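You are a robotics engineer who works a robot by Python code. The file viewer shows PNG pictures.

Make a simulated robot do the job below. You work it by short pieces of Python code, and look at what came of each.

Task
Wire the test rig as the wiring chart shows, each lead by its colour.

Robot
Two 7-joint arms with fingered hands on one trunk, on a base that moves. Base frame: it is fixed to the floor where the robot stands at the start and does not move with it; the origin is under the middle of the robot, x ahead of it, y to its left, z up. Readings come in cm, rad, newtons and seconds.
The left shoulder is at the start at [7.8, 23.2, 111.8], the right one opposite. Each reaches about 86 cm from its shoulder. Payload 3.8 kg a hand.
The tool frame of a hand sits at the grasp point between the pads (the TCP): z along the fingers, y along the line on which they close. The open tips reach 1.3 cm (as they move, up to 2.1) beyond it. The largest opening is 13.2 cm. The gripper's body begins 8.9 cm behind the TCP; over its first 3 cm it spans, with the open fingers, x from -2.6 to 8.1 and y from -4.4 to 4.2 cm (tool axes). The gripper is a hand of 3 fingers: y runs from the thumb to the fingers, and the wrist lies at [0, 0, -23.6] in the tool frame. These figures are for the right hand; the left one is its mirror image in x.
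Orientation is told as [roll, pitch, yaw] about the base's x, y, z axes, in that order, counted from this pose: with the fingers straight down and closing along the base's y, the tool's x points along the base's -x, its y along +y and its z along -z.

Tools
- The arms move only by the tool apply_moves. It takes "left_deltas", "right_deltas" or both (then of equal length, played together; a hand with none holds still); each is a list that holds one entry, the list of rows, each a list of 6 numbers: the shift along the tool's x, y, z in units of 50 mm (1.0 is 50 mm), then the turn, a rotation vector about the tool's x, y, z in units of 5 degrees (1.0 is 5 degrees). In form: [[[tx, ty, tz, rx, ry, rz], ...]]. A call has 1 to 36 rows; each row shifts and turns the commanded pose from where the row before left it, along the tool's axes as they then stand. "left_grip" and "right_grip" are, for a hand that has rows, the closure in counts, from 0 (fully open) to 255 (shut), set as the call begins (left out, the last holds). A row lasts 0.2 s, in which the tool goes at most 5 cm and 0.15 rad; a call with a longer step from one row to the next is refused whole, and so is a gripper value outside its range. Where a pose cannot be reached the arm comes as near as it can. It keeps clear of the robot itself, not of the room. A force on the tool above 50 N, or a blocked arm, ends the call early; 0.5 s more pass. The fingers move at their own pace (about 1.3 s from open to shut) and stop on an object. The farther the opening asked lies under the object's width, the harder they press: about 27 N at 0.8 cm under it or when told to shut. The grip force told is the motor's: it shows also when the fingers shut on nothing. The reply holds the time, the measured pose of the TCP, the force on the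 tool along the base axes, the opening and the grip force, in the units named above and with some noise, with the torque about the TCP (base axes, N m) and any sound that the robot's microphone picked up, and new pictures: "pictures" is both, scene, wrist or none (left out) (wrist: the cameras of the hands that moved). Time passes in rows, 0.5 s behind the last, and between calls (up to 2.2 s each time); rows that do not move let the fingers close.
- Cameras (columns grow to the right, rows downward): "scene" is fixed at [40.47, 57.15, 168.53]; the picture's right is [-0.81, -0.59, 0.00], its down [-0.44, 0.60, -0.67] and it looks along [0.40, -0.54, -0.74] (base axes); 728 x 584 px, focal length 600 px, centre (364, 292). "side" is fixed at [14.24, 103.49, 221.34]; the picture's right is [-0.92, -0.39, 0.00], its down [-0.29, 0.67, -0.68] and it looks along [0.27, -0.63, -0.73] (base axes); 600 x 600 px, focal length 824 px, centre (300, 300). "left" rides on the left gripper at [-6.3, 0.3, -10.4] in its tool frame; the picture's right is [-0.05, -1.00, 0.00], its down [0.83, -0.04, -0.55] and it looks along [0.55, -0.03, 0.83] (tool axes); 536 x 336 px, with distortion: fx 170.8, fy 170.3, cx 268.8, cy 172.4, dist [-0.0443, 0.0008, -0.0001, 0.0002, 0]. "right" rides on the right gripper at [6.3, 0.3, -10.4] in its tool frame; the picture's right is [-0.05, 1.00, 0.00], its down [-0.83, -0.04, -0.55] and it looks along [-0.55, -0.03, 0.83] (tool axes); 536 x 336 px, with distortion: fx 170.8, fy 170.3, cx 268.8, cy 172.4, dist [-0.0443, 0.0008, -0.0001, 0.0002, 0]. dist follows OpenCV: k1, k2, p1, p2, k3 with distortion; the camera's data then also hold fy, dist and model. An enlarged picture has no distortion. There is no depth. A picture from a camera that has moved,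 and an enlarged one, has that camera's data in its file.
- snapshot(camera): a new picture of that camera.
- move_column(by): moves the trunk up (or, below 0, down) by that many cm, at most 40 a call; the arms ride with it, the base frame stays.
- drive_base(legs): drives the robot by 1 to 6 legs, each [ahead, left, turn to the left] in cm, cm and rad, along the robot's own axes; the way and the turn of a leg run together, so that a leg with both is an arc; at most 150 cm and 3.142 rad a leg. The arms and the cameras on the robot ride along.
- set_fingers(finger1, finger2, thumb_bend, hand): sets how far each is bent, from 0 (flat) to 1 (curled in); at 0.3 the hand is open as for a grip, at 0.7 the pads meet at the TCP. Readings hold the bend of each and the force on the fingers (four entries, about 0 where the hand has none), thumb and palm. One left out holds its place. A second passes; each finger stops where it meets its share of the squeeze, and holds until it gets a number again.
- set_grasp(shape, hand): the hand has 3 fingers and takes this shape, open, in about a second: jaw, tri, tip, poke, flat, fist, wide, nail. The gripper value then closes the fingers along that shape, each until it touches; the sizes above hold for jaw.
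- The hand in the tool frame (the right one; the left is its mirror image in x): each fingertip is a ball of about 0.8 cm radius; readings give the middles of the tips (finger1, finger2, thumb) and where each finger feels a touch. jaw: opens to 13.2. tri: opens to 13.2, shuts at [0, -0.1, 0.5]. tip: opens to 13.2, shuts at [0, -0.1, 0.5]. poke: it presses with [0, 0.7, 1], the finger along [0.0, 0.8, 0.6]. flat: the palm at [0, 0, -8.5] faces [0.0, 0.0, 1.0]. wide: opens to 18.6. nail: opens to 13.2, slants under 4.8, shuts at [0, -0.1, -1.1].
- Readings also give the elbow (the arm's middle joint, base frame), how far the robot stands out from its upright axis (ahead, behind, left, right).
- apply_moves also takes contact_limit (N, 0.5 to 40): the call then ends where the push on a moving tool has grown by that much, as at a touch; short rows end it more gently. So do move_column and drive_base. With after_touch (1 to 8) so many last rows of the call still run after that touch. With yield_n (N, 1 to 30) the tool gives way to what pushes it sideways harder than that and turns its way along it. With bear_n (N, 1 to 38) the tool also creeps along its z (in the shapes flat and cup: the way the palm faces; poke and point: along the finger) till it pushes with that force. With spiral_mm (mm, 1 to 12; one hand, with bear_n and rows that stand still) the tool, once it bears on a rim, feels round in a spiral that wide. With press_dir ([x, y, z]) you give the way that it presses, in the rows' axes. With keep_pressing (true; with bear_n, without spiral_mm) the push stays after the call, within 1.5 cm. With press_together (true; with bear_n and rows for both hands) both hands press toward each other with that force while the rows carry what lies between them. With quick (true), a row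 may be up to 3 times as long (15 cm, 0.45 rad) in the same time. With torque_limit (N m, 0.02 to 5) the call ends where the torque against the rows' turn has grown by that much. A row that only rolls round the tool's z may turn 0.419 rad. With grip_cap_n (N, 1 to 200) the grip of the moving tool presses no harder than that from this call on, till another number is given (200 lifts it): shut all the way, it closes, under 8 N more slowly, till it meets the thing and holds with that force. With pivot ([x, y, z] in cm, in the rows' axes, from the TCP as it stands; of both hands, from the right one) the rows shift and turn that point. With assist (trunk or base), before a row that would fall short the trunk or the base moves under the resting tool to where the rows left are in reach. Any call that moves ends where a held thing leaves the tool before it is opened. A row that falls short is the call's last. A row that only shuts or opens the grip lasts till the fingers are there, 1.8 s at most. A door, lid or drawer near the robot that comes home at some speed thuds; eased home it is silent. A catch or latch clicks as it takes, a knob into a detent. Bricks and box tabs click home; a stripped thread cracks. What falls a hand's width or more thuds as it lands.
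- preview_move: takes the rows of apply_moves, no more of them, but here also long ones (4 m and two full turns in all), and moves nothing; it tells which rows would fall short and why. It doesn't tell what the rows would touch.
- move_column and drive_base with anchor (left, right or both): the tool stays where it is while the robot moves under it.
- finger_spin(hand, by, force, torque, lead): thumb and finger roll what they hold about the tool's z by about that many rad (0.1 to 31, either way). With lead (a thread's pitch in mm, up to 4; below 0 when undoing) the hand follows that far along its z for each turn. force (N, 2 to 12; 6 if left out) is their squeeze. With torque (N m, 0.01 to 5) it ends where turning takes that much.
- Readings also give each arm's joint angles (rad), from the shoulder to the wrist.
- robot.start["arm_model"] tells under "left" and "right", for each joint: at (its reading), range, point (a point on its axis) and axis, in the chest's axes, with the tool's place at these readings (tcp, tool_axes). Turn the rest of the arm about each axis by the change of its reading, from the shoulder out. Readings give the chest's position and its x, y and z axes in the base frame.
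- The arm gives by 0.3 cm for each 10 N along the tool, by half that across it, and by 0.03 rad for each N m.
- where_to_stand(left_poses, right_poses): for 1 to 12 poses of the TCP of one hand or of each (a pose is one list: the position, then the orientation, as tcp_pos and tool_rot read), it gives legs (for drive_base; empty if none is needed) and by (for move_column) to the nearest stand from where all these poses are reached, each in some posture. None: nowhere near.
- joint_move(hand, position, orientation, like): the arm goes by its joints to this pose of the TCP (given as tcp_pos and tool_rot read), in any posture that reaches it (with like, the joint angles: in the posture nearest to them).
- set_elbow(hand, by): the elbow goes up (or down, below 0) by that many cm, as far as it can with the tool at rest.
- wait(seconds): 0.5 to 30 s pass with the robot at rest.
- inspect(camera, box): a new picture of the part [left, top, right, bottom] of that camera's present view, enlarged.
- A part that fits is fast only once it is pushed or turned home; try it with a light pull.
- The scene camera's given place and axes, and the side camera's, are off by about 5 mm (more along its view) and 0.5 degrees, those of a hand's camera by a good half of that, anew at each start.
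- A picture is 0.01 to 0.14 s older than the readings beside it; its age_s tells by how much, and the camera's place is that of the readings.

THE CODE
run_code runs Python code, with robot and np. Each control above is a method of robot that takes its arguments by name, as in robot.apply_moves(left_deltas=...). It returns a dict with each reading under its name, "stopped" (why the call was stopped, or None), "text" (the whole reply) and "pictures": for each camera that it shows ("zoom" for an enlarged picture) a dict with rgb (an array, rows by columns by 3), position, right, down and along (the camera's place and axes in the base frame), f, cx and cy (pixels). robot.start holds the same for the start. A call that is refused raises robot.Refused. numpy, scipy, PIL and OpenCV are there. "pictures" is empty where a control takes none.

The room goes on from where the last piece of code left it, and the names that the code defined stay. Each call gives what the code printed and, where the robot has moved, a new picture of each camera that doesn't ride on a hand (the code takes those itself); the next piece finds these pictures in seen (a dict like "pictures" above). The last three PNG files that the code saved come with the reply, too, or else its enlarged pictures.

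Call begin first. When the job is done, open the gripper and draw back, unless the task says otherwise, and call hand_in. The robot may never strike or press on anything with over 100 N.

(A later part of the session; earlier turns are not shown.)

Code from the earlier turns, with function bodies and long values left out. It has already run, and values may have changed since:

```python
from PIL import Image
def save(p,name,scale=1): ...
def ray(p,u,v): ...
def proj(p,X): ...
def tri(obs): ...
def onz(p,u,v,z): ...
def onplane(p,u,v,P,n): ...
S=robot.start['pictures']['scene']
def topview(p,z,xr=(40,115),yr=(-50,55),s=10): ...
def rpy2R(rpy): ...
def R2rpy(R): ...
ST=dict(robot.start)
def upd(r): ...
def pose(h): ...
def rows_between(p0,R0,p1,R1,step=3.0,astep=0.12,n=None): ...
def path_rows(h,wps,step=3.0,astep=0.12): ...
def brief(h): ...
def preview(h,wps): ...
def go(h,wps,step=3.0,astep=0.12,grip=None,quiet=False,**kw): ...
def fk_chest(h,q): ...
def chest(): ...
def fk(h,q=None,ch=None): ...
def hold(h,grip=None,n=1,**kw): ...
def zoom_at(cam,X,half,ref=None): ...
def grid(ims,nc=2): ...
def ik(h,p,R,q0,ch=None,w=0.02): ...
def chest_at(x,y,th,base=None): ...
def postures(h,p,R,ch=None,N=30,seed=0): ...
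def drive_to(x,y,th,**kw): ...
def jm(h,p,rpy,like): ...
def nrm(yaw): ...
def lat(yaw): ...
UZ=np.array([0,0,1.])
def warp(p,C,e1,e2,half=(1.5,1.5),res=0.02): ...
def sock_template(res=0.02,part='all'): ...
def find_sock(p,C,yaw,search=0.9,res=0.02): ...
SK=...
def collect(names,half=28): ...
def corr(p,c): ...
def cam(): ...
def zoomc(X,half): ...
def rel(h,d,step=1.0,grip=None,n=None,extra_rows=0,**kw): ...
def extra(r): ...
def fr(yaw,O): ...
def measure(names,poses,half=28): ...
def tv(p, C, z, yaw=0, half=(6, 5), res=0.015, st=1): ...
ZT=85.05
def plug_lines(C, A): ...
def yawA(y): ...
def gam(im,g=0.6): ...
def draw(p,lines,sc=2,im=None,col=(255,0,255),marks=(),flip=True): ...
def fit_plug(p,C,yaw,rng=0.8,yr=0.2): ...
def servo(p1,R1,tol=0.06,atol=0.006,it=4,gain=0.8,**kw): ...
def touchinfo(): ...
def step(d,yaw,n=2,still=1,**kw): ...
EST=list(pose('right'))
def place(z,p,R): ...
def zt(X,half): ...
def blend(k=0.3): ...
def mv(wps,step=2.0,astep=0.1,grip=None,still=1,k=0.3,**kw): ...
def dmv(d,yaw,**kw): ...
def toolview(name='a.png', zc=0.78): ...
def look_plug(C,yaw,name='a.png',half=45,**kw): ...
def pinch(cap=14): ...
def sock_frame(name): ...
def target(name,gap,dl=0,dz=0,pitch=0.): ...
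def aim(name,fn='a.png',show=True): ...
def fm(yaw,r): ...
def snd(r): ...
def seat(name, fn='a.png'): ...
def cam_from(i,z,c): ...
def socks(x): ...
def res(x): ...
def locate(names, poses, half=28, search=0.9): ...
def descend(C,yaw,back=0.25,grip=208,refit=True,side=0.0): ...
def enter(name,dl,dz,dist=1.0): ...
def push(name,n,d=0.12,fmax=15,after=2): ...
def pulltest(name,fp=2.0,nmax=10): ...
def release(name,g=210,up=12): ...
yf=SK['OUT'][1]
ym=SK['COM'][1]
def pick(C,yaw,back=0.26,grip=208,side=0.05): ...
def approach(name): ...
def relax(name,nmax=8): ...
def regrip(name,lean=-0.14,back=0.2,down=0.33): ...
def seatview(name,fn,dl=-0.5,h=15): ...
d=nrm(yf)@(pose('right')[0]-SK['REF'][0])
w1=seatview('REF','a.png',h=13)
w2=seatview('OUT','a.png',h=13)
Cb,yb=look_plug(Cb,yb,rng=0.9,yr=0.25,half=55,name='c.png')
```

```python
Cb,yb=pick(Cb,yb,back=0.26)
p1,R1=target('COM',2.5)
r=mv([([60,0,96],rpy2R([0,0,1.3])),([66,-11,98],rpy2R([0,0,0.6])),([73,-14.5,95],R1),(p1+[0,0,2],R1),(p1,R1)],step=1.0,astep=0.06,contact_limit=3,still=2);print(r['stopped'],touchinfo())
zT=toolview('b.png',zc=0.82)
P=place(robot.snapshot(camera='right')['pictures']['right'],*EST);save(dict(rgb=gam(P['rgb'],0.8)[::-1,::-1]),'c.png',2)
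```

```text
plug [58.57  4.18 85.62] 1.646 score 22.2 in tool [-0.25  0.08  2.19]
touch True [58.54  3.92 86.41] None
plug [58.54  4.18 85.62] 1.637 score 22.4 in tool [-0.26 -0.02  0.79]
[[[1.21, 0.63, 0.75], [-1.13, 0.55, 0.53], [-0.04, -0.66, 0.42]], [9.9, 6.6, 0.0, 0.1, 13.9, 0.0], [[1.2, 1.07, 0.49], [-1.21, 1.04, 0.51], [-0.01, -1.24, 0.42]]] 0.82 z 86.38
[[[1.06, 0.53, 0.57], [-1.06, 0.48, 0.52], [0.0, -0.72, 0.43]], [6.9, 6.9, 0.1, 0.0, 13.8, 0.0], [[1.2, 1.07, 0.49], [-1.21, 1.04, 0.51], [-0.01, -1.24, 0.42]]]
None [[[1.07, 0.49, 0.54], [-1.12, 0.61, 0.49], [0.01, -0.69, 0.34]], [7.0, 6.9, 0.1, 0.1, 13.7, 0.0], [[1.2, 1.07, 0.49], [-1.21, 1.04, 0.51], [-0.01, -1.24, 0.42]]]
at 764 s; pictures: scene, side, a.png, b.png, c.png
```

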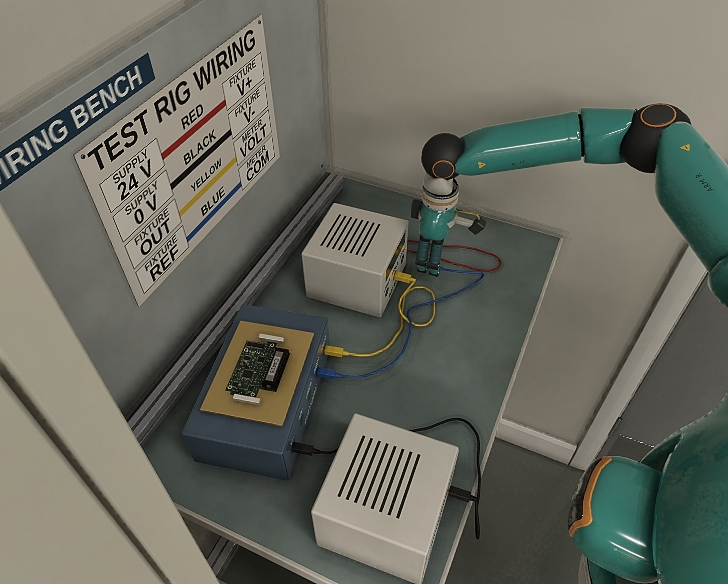

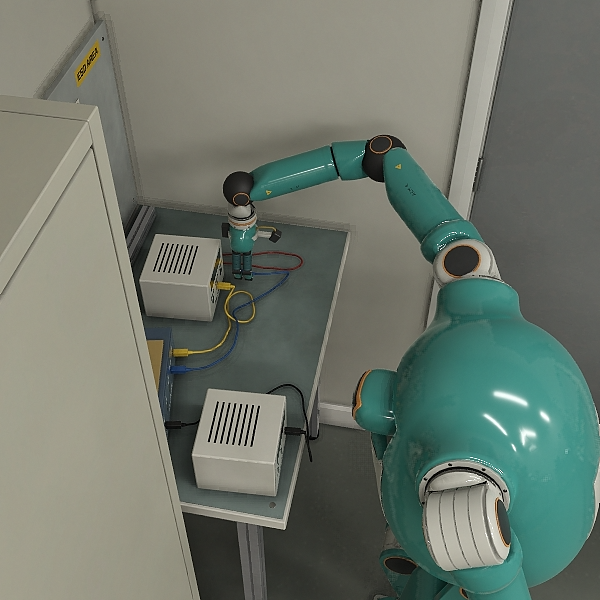

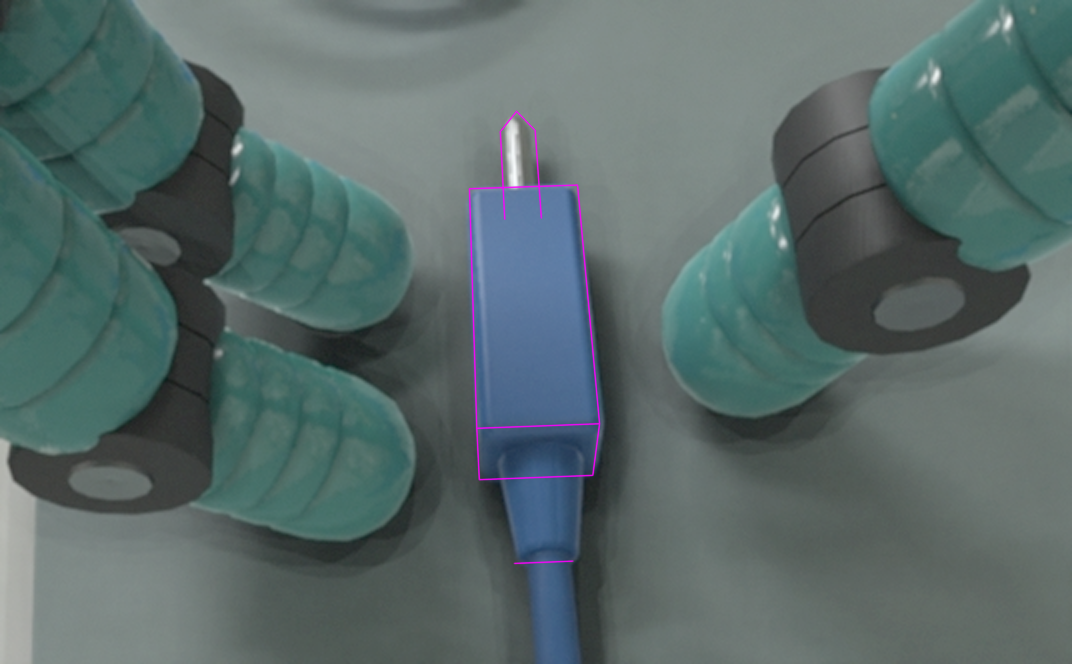

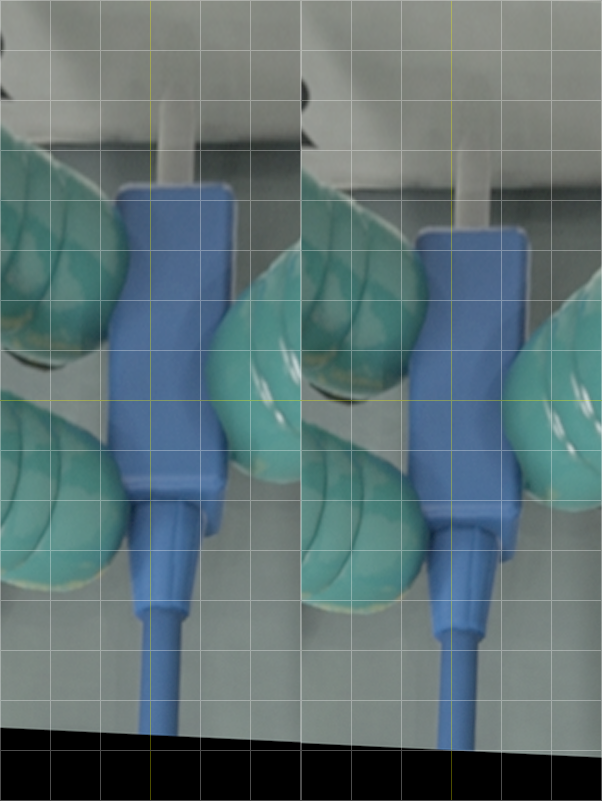

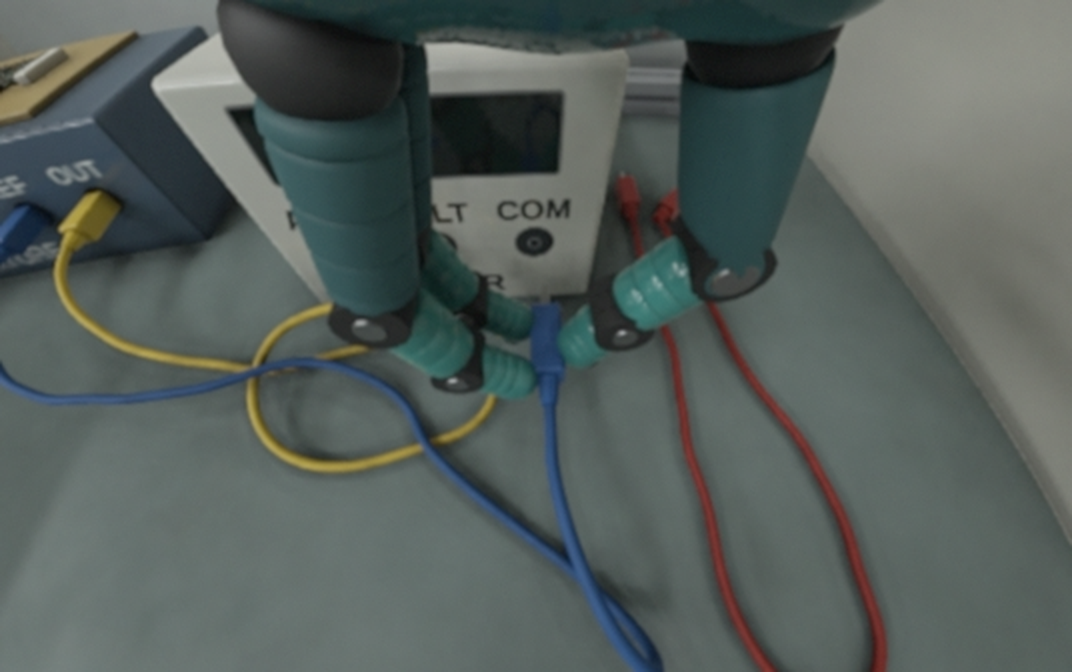

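```python
HOLD=dict(tip=np.array([-3.21,-0.27,0.8]),yaw=-0.028)
e=approach('COM')
if abs(e[1])<0.35 and abs(e[2])<0.35:
    enter('COM',-e[1],-e[2])
    d=nrm(ym)@(pose('right')[0]-SK['COM'][0]);print(d)
    if d>-2.92: print(push('COM',9,fmax=8.5))
zT=toolview('b.png',zc=0.82)
```

```text
None
hole-nominal [0.   0.05 0.06] scores 0.92 0.91 tip-hole (n,l,z) [-0.5  -0.03 -0.09]
False adv 1.0 pos(n,l,z)=[-2.8   0.29  0.95] rpy=[0.0, 0.005, 0.309] F=[-0.36  0.21  0.1 ] T=[0.02 0.03 0.04] gap=0.82 gf=13.8 [[[1.07, 0.49, 0.55], [-1.05, 0.51, 0.55], [-0.05, -0.69, 0.43]], [6.9, 7.3, 0.0, 0.0, 13.8, 0.0]]
hole-nominal [-0.    0.07  0.18] scores 0.91 0.66 tip-hole (n,l,z) [ 0.5  -0.02 -0.13]
-2.803526373882195
pos [-2.8   0.29  1.1 ] F [-3.48  0.53  0.22] [[1.07, 0.47, 0.52], [-1.11, 0.56, 0.46], [0.01, -0.71, 0.29]] [6.9, 7.2] 13.7 []
pos [-2.67  0.15  1.06] F [-4.83  0.24  0.22] [[1.09, 0.54, 0.54], [-1.05, 0.49, 0.5], [0.01, -0.72, 0.45]] [7.1, 6.9] 13.9 []
pos [-2.55  0.13  0.93] F [-2.76  0.35  0.51] [[1.12, 0.51, 0.52], [-1.05, 0.5, 0.54], [-0.01, -0.71, 0.44]] [7.0, 6.9] 13.8 []
pos [-2.44  0.36  1.  ] F [-3.76 -0.19  0.18] [[1.09, 0.46, 0.48], [-1.06, 0.53, 0.46], [-0.1, -0.69, 0.35]] [7.2, 6.6] 14.0 []
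pos [-2.29  0.26  0.95] F [-6.26 -0.42  1.04] [[1.06, 0.54, 0.49], [-1.04, 0.53, 0.43], [-0.07, -0.71, 0.37]] [7.1, 6.9] 14.0 []
pos [-2.24  0.25  0.95] F [-7.48  0.1   0.94] [[1.26, 0.53, 0.51], [-1.17, 0.52, 0.51], [-0.01, -0.72, 0.33]] [6.9, 7.3] 14.0 []
pos [-2.21  0.14  0.99] F [-8.44  0.86  0.8 ] [[1.16, 0.48, 0.5], [-1.06, 0.44, 0.46], [-0.07, -0.63, 0.41]] [6.7, 7.3] 13.7 []
False
at 781 s; pictures: scene, side, c.png, a.png, b.png
```

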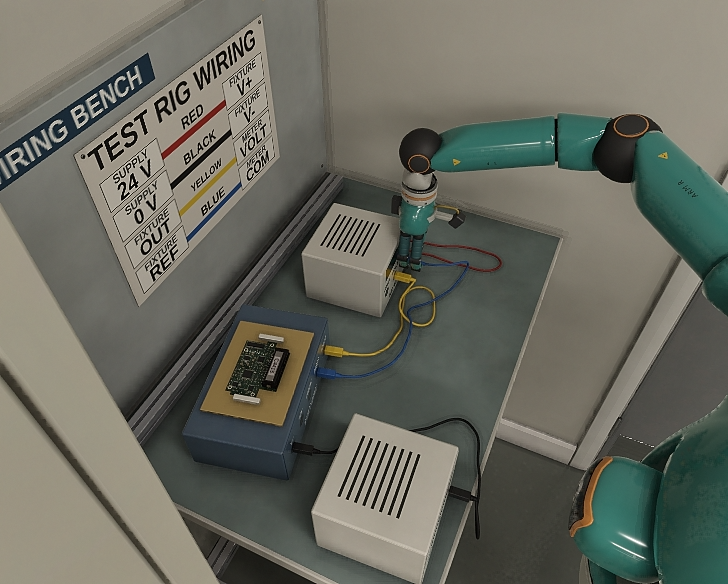

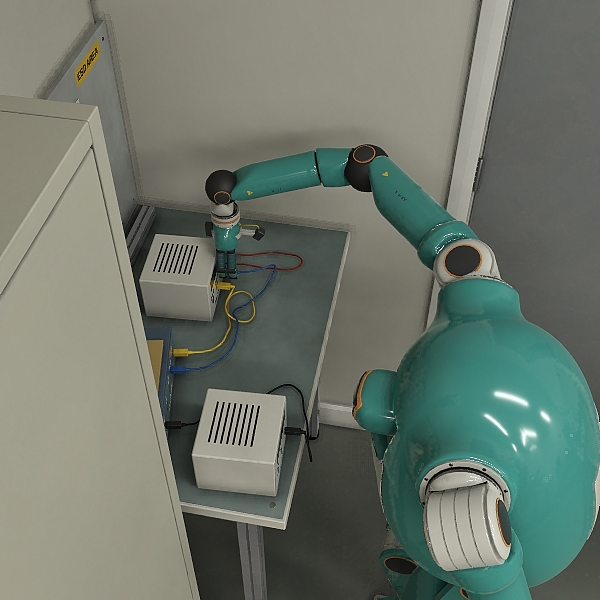

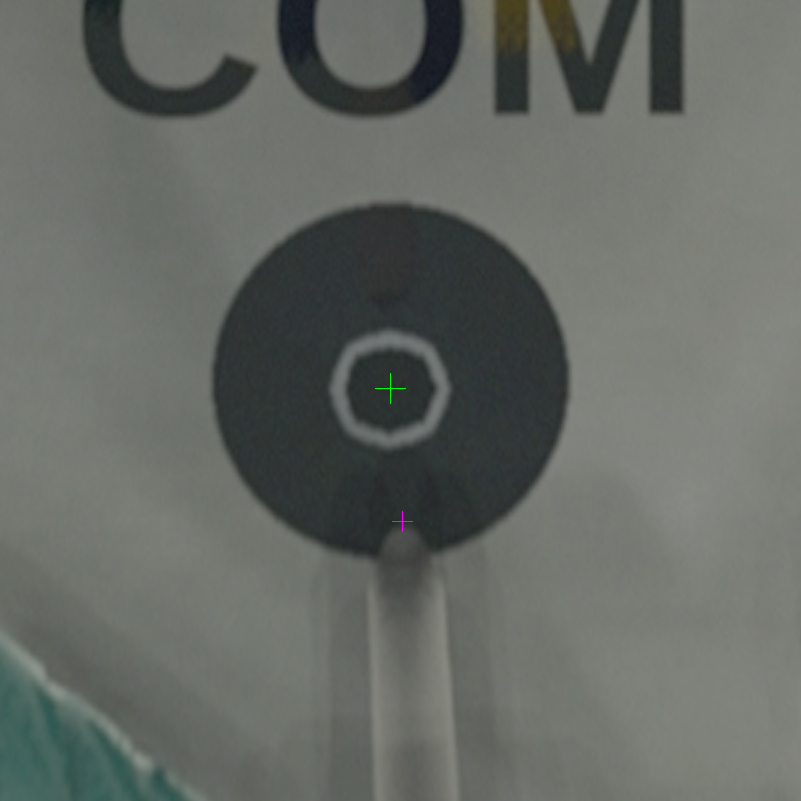

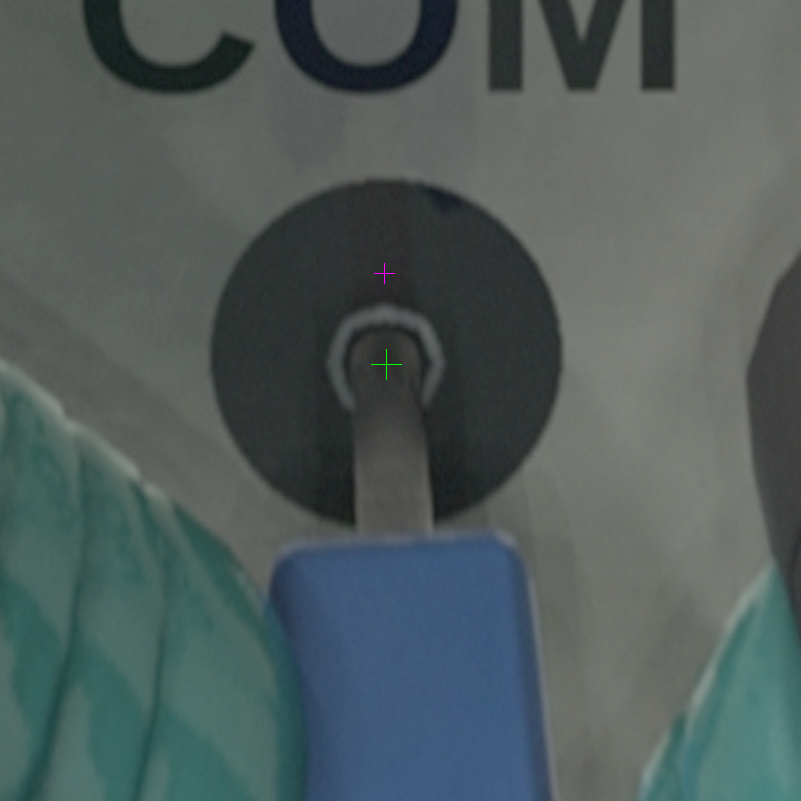

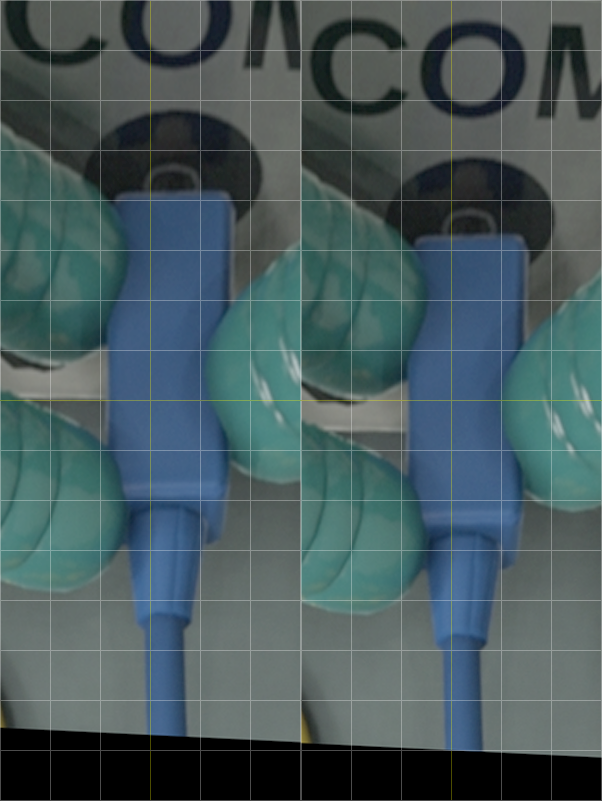

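```python
relax('COM');regrip('COM',back=0.35)
ok=push('COM',16,fmax=14.5,after=6);print(ok)
zT=toolview('b.png',zc=0.5)
```

```text
[(-2.24, -4.1), (-2.28, -1.7), (-2.28, -0.5)] [-0.54  0.02  0.06]
open 2.11 [0.1, 0.0, 0.0, 0.0, 0.0, 0.1]
[0.1, 0.1, -0.5] [0.0, 0.0, 0.1, 0.0, 0.1, 0.0]
[[[0.83, 0.5, 0.53], [-1.08, 0.52, 0.43], [0.07, -0.62, 0.42]], [6.6, 7.3, 0.0, 0.0, 13.8, 0.0], [[1.21, 0.98, 0.5], [-1.11, 1.09, 0.59], [-0.06, -1.13, 0.39]]] [-0.36  0.08 -0.14]
pos [-2.72  0.3   0.7 ] F [-2.46 -0.7  -0.01] [[0.79, 0.52, 0.46], [-1.06, 0.48, 0.53], [-0.06, -0.58, 0.31]] [6.9, 7.3] 14.1 []
pos [-2.7   0.28  0.69] F [-5.6   0.82  0.31] [[0.73, 0.55, 0.5], [-1.13, 0.5, 0.55], [-0.03, -0.68, 0.41]] [7.7, 7.7] 13.8 []
pos [-2.69  0.28  0.67] F [-7.18  0.68  0.71] [[0.83, 0.71, 0.51], [-1.08, 0.47, 0.5], [-0.02, -0.6, 0.44]] [8.1, 7.6] 13.9 []
pos [-2.71  0.14  0.75] F [-9.07  1.42  1.02] [[0.76, 0.61, 0.49], [-1.08, 0.55, 0.48], [-0.02, -0.57, 0.42]] [8.7, 8.3] 13.8 []
pos [-2.66  0.13  0.79] F [-10.15   1.8    0.33] [[0.84, 0.55, 0.51], [-1.11, 0.48, 0.48], [0.0, -0.62, 0.39]] [9.2, 8.2] 13.6 []
pos [-2.7   0.27  0.71] F [-12.55   0.33   0.76] [[0.73, 0.63, 0.42], [-1.13, 0.51, 0.56], [0.06, -0.64, 0.43]] [9.3, 7.7] 14.3 []
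pos [-2.28  0.11  0.61] F [-9.79  0.58 -0.07] [[0.82, 0.62, 0.53], [-1.07, 0.48, 0.48], [0.03, -0.53, 0.4]] [8.8, 7.9] 13.9 []
pos [-2.31  0.18  0.67] F [-10.09  -0.02   0.46] [[0.87, 0.61, 0.59], [-1.12, 0.47, 0.54], [-0.04, -0.63, 0.41]] [8.9, 7.5] 14.2 ['heard: snap']
pos [-2.12  0.25  0.64] F [-10.39  -0.25   0.39] [[0.84, 0.55, 0.54], [-1.08, 0.56, 0.51], [0.03, -0.58, 0.39]] [9.0, 7.3] 14.6 []
pos [-2.2   0.22  0.56] F [-12.84   0.34   0.37] [[0.77, 0.58, 0.57], [-1.13, 0.47, 0.48], [-0.06, -0.61, 0.38]] [9.6, 7.9] 14.4 []
pos [-2.17  0.23  0.54] F [-14.74  -0.47   0.89] [[0.73, 0.58, 0.48], [-1.06, 0.51, 0.54], [-0.05, -0.62, 0.42]] [9.9, 7.6] 14.9 []
True
at 805 s; pictures: scene, side, a.png, b.png
```

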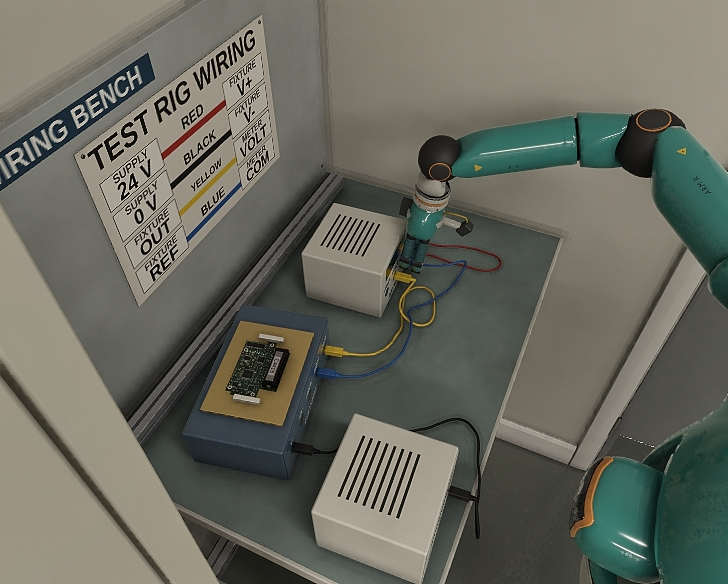

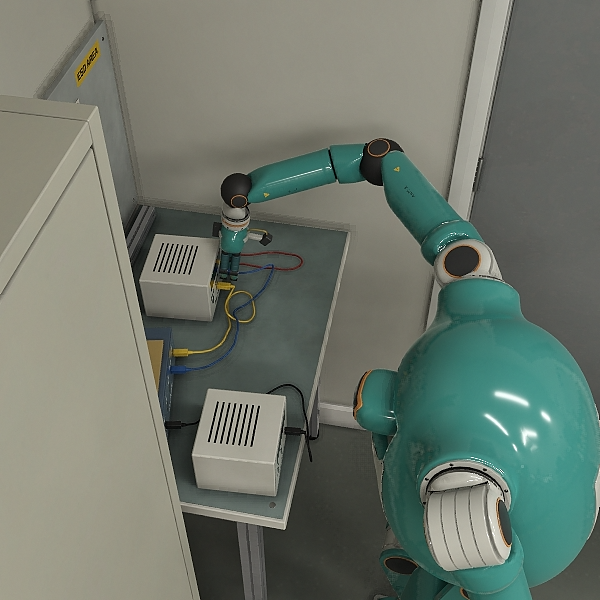

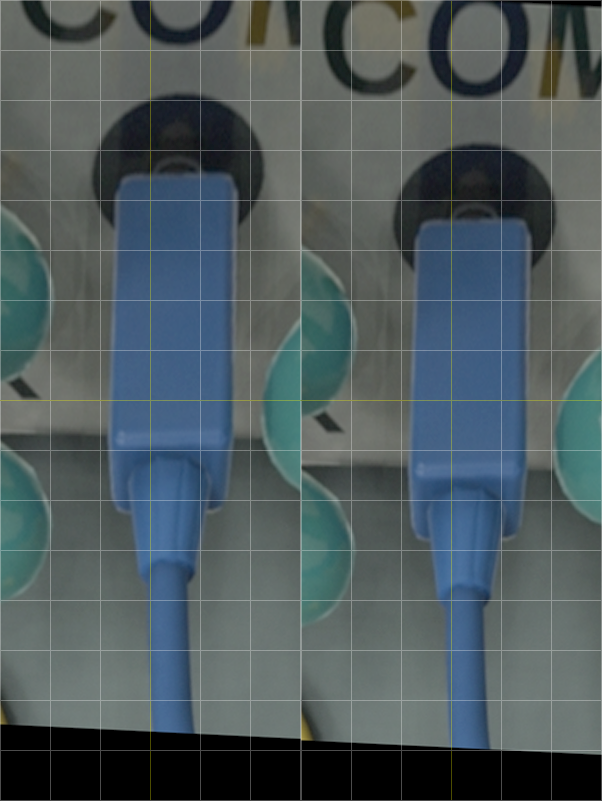

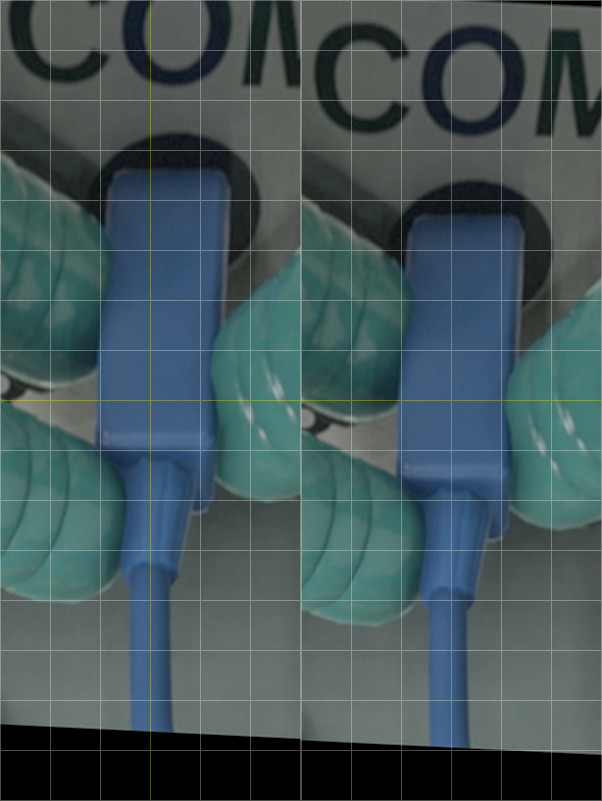

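```python
relax('COM');release('COM')
w1=seatview('COM','a.png')
def grab_seated(name,n0=-2.25):
    X,y=SK[name];R1=rpy2R([0,-0.14,y]);p1=X+nrm(y)*(n0)+lat(y)*0.1+UZ*0.62
    mv([(p1-nrm(y)*1.0+[0,0,13],R1)],step=2.5,grip=211,still=2)
    r=mv([(p1-nrm(y)*0.3+[0,0,2.0],R1)],step=1.0,still=3,contact_limit=3);print(r['stopped'])
    if r['stopped']:return
    mv([(p1-nrm(y)*0.3+[0,0,2.0],R1)],still=2,k=0.4)
    r=mv([(p1,R1)],step=0.2,still=2,contact_limit=3,k=0.2);print(r['stopped'],ST['right_finger forces'])
    toolview('b.png',zc=0.5)
mv([([76,0,105],None)],step=3)
grab_seated('OUT')
```

```text
[(-2.21, -10.4), (-2.23, -6.1), (-2.25, -3.4), (-2.26, -1.6), (-2.28, 0.1)] [ 0.12 -2.25 -0.38]
2.44 [0.3, 0.7, 0.6] [0.1, 0.0, 0.0, 0.0, 0.0, 0.0]
None [0.6, -0.1, -0.8]
None
None [0.0, 0.0, 0.0, 0.0, 0.0, 0.1]
at 832 s; pictures: scene, side, a.png, b.png
```

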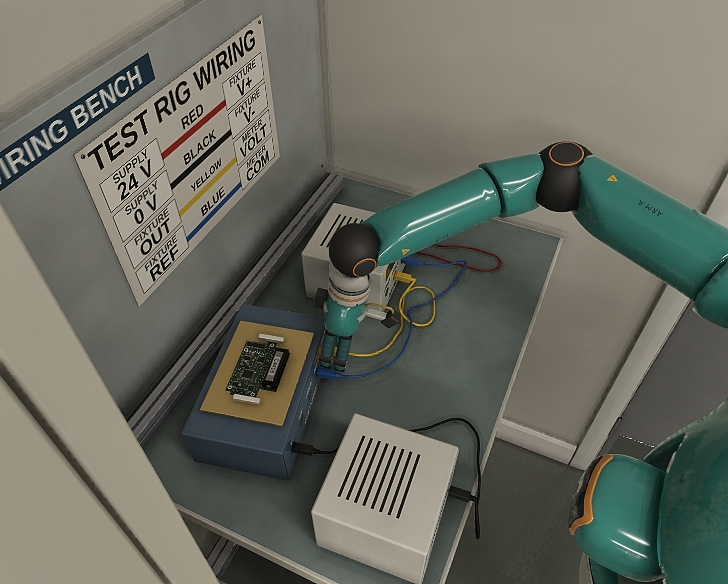

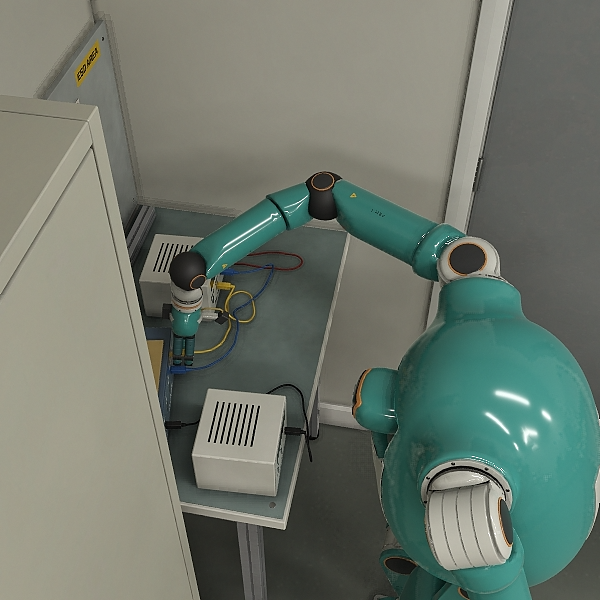

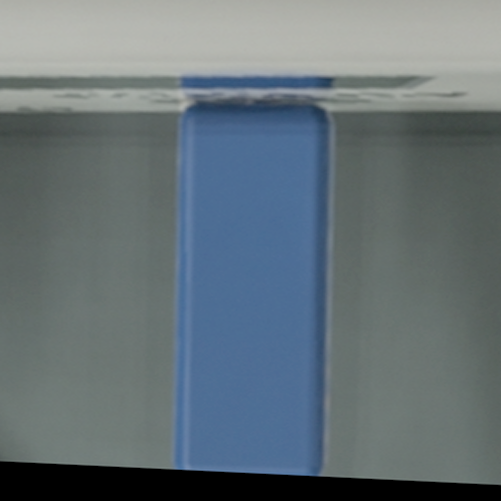

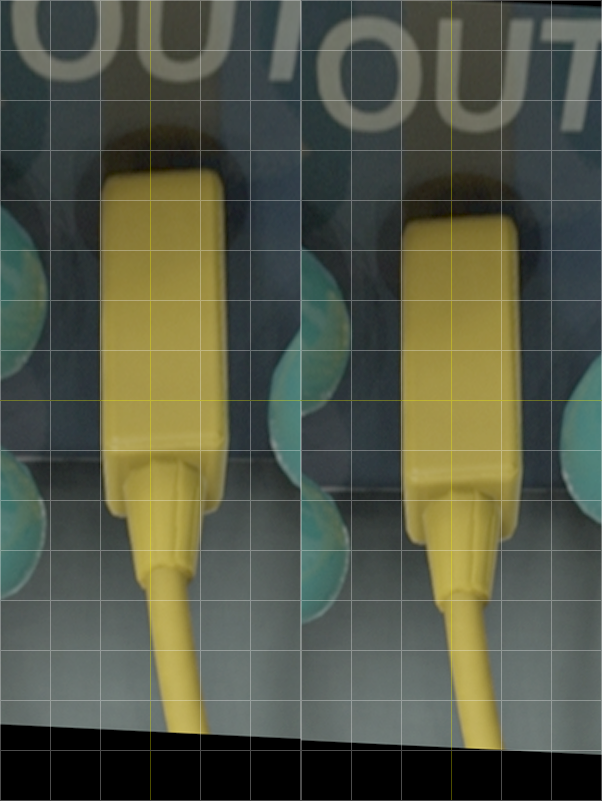

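```python
def reseat(name):
    y=SK[name][1]
    r=hold('right',255,n=6,grip_cap_n=14);print(touchinfo(),fm(y,r))
    push(name,11,fmax=14);relax(name);release(name)
reseat('OUT')
seatview('OUT','a.png',h=13)
mv([([76,-5,106],None),([80,-22,103],rpy2R([0,0,0.2]))],step=3,grip=60,still=2)
z=zt([80,-22,85.6],130);Image.fromarray(tv(z,[80,-22],ZT+0.4,0,(18,21),0.04,st=5)).save('b.png');print(brief('right'))
```

```text
[[[0.69, 0.53, 0.5], [-1.11, 0.6, 0.49], [0.06, -0.6, 0.42]], [5.7, 6.2, 0.1, 0.0, 12.5, 0.0], [[1.21, 1.05, 0.59], [-1.2, 1.12, 0.58], [-0.04, -1.27, 0.37]]] [-0.23 -0.4   0.07]
pos [-2.23  0.1   0.56] F [-4.67  0.06 -0.04] [[0.81, 0.62, 0.56], [-1.08, 0.59, 0.52], [-0.04, -0.59, 0.39]] [7.1, 6.5] 12.7 []
pos [-2.25  0.15  0.59] F [-6.66  0.28  0.37] [[0.83, 0.61, 0.56], [-1.07, 0.66, 0.43], [-0.06, -0.57, 0.4]] [7.2, 6.6] 13.1 []
pos [-2.23  0.13  0.58] F [-7.07  0.24  0.24] [[0.84, 0.61, 0.48], [-1.08, 0.65, 0.43], [0.04, -0.6, 0.41]] [7.7, 6.7] 13.2 []
pos [-2.18  0.24  0.45] F [-9.18  0.27  1.27] [[0.85, 0.62, 0.49], [-1.04, 0.64, 0.32], [-0.01, -0.57, 0.45]] [8.2, 6.8] 13.4 []
pos [-2.13  0.22  0.48] F [-11.61   0.22   1.28] [[0.92, 0.6, 0.5], [-1.18, 0.74, 0.37], [0.03, -0.65, 0.37]] [8.5, 6.6] 13.9 []
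pos [-2.07  0.06  0.54] F [-11.29   0.27   0.36] [[0.85, 0.6, 0.5], [-1.11, 0.57, 0.38], [0.02, -0.58, 0.48]] [8.6, 6.8] 13.6 []
pos [-2.05  0.06  0.56] F [-13.56   0.14  -1.25] [[0.96, 0.62, 0.48], [-1.09, 0.61, 0.43], [-0.06, -0.62, 0.38]] [8.7, 6.6] 13.5 []
pos [-1.99  0.15  0.59] F [-16.68  -0.97   1.08] [[0.96, 0.65, 0.51], [-1.11, 0.58, 0.39], [0.02, -0.61, 0.42]] [9.2, 6.1] 14.7 []
[(-2.02, -11.7), (-1.99, -7.5), (-2.03, -2.8), (-2.05, -1.3), (-2.05, -0.7)] [-0.67 -0.19  0.07]
2.13 [0.8, 1.0, 0.5] [0.0, 0.0, 0.0, 0.0, 0.1, 0.1]
None [0.1, 0.0, 0.3]
right p=[ 79.89 -22.1  102.94] rpy=[0.002, -0.006, 0.196] F=[-0.8, 1.1, 0.0] T=[-0.03, 0.04, -0.01] gap=10.08 gf=0.0 elbow=[50.14, -24.4, 124.79] q=[1.56, 1.43, -1.35, 1.05, -1.37, 1.6, 1.55]
at 864 s; pictures: scene, side, a.png, b.png
```

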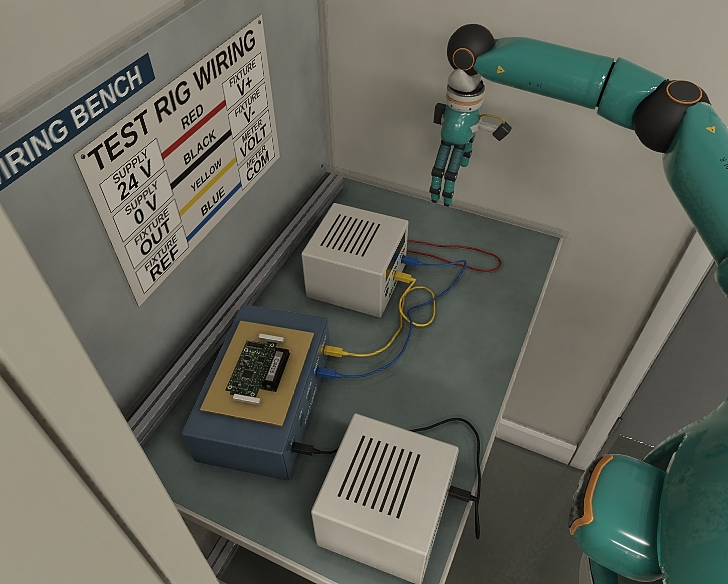

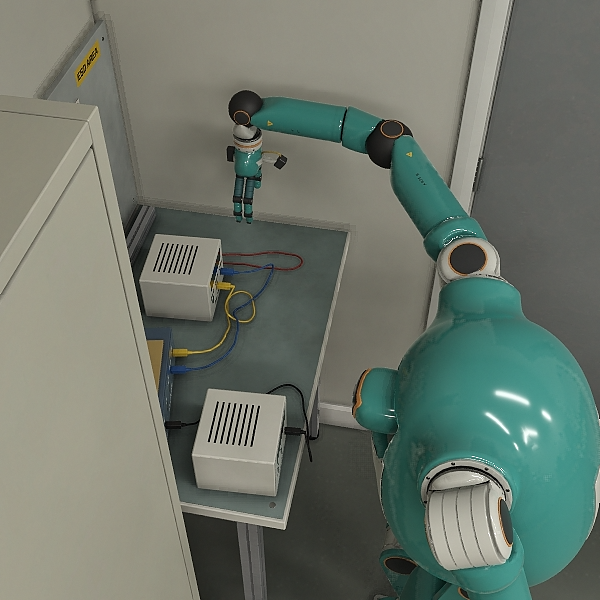

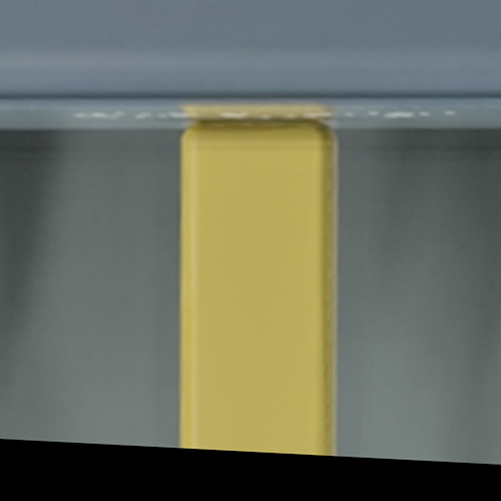

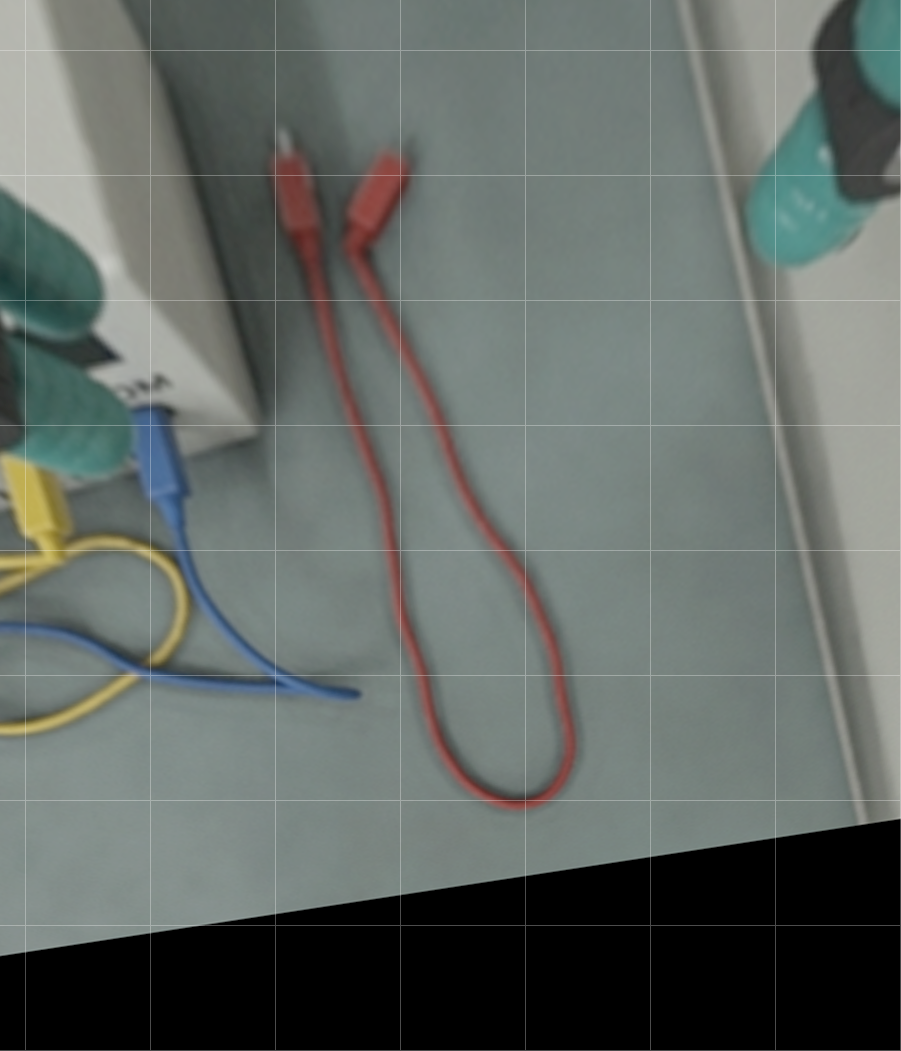

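```python
def thumb_down(xy,yaw,roll=0.12):
    Rr=rpy2R([roll,0,yaw]);th=np.array(ST['right_fingertips'][2])
    T=np.array([xy[0],xy[1],86.0])-Rr@th
    mv([([T[0],T[1],max(EST[0][2],96)],Rr),(T+[0,0,3],Rr)],step=2,still=0)
    r=mv([(T+[0,0,0.8],Rr)],step=0.7,still=2,contact_limit=3)
    p0=EST[0].copy();r=dmv([0,0,-1.5],0,step=0.08,still=0,contact_limit=2.0);EST[0][:2]=p0[:2];print(bool(r['stopped']),EST[0],r.get('right_touch'))
    dmv([0,0,0.05],0,k=0)
mv([([70,-22,103],rpy2R([0,0,1.0]))],step=2.5,grip=105,still=3)
thumb_down([71.2,-24.2],1.82)
r=dmv([-9.8,-2.2,0],0,step=0.4,contact_limit=5);print(r['stopped'],brief('right'))
save(zoom_at('scene',[72,-22,86],90,S),'a.png')
```

```text
True [ 66.62 -25.38  87.02] [None, None, [0.07, -5.3, 1.34]]
None right p=[ 57.02 -27.65  86.94] rpy=[0.112, -0.001, 1.821] F=[3.8, 0.0, 2.9] T=[0.03, -0.19, -0.04] gap=7.89 gf=0.0 elbow=[35.66, -32.66, 127.32] q=[1.06, 1.91, -1.5, 1.86, -1.36, 1.06, 0.09]
at 881 s; pictures: scene, side, a.png
```

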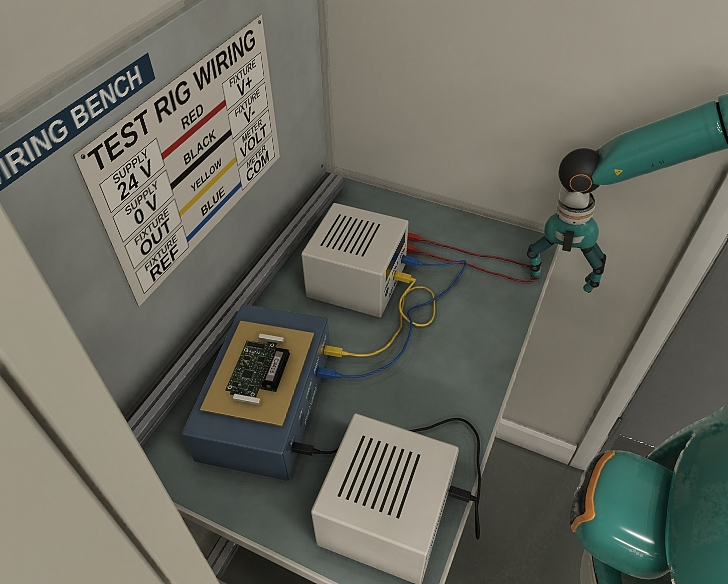

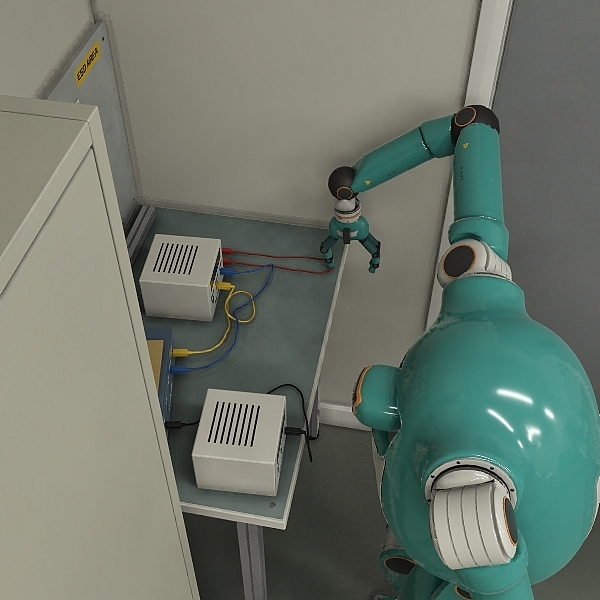

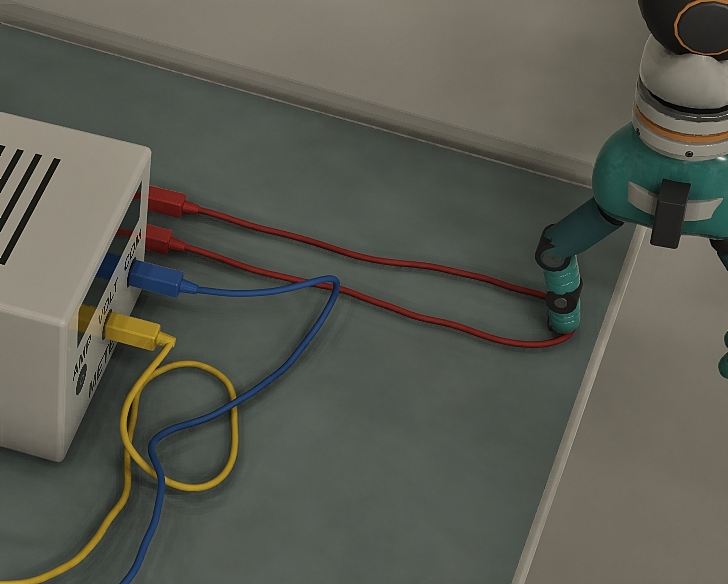

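```python
EST[0],EST[1]=pose('right')
dmv([0.0,0,0.15],0,step=0.1,still=0);dmv([1.0,0.2,0.1],0,step=0.4,still=0);dmv([0,0,6],0,step=1.5)
mv([([66,-23,101],rpy2R([0,0,1.0])),([77,-23,99],rpy2R([0,0,0.25]))],step=2.5,grip=60,still=3)
z=zt([77,-22,85.6],130);Image.fromarray(tv(z,[78,-22],ZT+0.6,0,(14,14),0.03,st=2)).save('b.png');print(brief('right'))
```

```text
right p=[ 76.94 -23.03  98.81] rpy=[-0.004, 0.002, 0.251] F=[-0.2, 0.2, 0.2] T=[-0.01, 0.03, 0.02] gap=10.0 gf=0.1 elbow=[47.25, -27.57, 123.49] q=[1.41, 1.55, -1.25, 1.25, -1.38, 1.53, 1.56]
at 889 s; pictures: scene, side, b.png
```

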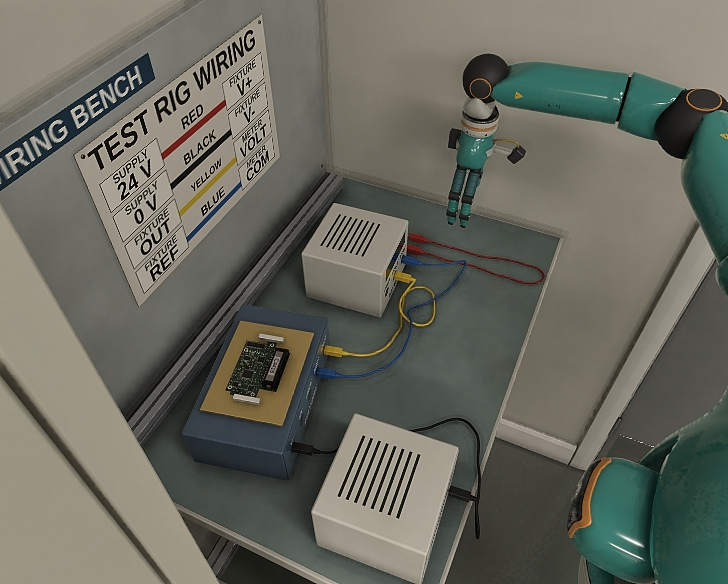

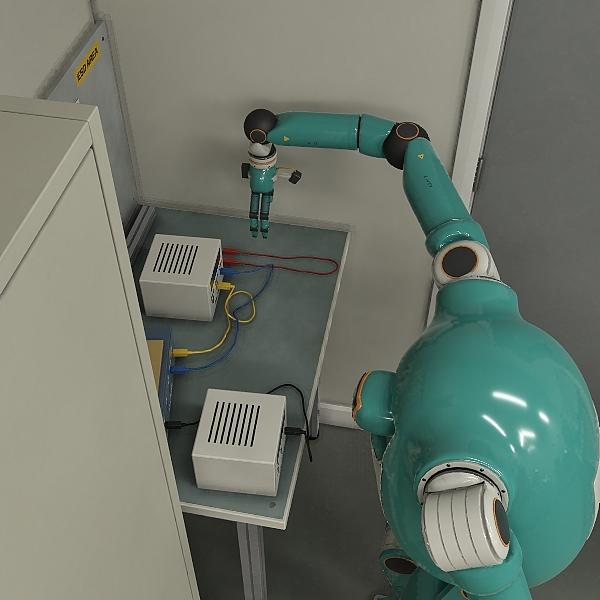

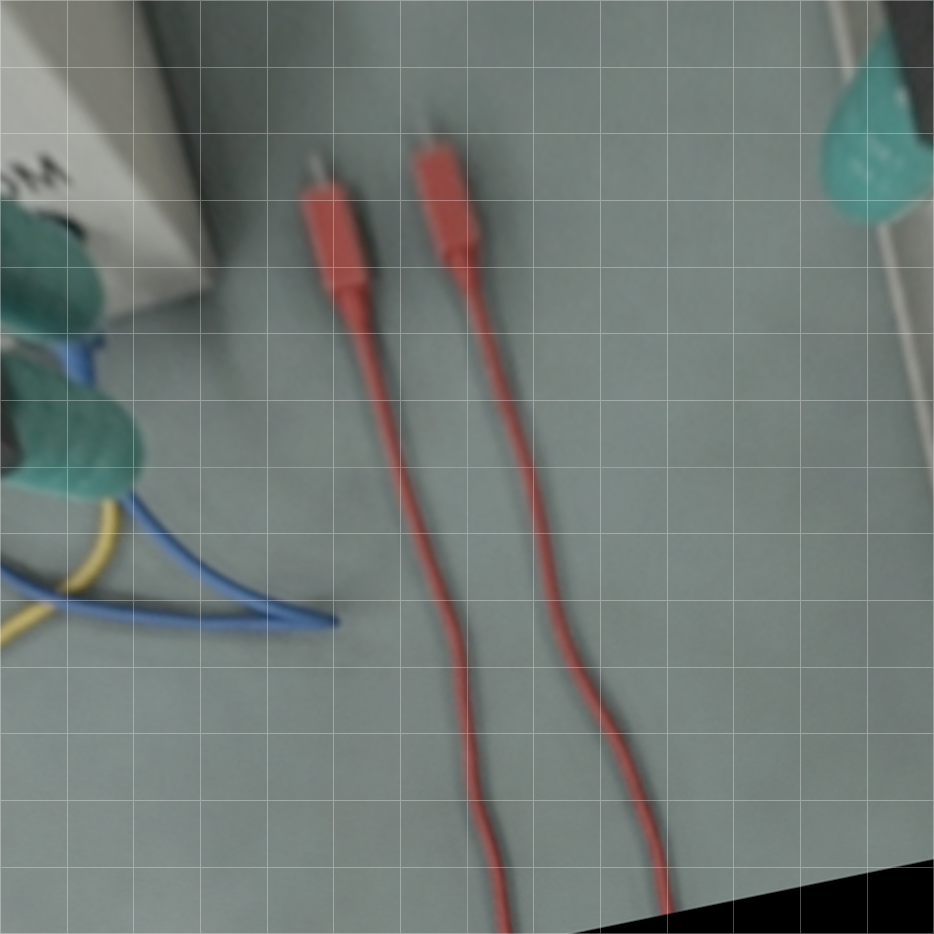

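```python
drive_to(24.5,18.5,0.21);EST[0],EST[1]=pose('right');print(brief('right'))
Cr=np.array([85.6,-21.4,85.62]);yr=0.27
mv([([85.3,-21.8,98],rpy2R([0,0,yr]))],step=2,grip=212,still=3)
r=mv([([85.3,-21.8,89.3],None)],step=0.8,still=3,contact_limit=3);print(r['stopped'],brief('right'))
Cr,yr=look_plug(Cr,yr,rng=0.8,yr=0.15,half=55,name='c.png')
Cr,yr=descend(Cr,yr,back=0.26,grip=213,side=-0.2)
Cr,yr=look_plug(Cr,yr,rng=0.16,yr=0.05,half=55,name='b.png');print(touchinfo())
```

```text
drive None [23.91, 18.69, 0.197] 
right p=[ 81.91 -24.45  98.83] rpy=[-0.004, 0.0, 0.253] F=[-1.1, 0.2, 0.5] T=[0.0, -0.02, -0.02] gap=10.0 gf=0.1 elbow=[52.25, -28.87, 123.37] q=[1.4, 1.55, -1.25, 1.26, -1.38, 1.52, 1.57]
None right p=[ 85.28 -21.82  89.31] rpy=[-0.003, -0.001, 0.267] F=[0.2, -0.1, 0.3] T=[0.0, -0.01, -0.03] gap=2.28 gf=0.0 elbow=[56.05, -26.04, 118.11] q=[1.29, 1.35, -1.26, 1.11, -1.43, 1.37, 1.55]
plug [ 85.92 -21.45  85.62] 0.29 score 23.1 in tool [-0.7   0.18  3.68]
plug [ 85.86 -21.4   85.62] 0.283 score 24.0 in tool [-0.2   0.26  2.19]
touch True [ 85.67 -21.66  86.56] [None, [-1.17, 3.15, 0.26], None]
plug [ 85.81 -21.41  85.62] 0.283 score 27.3 in tool [-0.21  0.19  0.94]
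[[None, [-1.17, 3.15, 0.26], None], [0.0, 0.1, 0.0, 0.0, 0.1, 0.0], [[1.18, 1.94, 0.56], [-1.29, 1.89, 0.48], [-0.03, -2.14, 0.43]]]
at 903 s; pictures: scene, side, c.png, a.png, b.png
```

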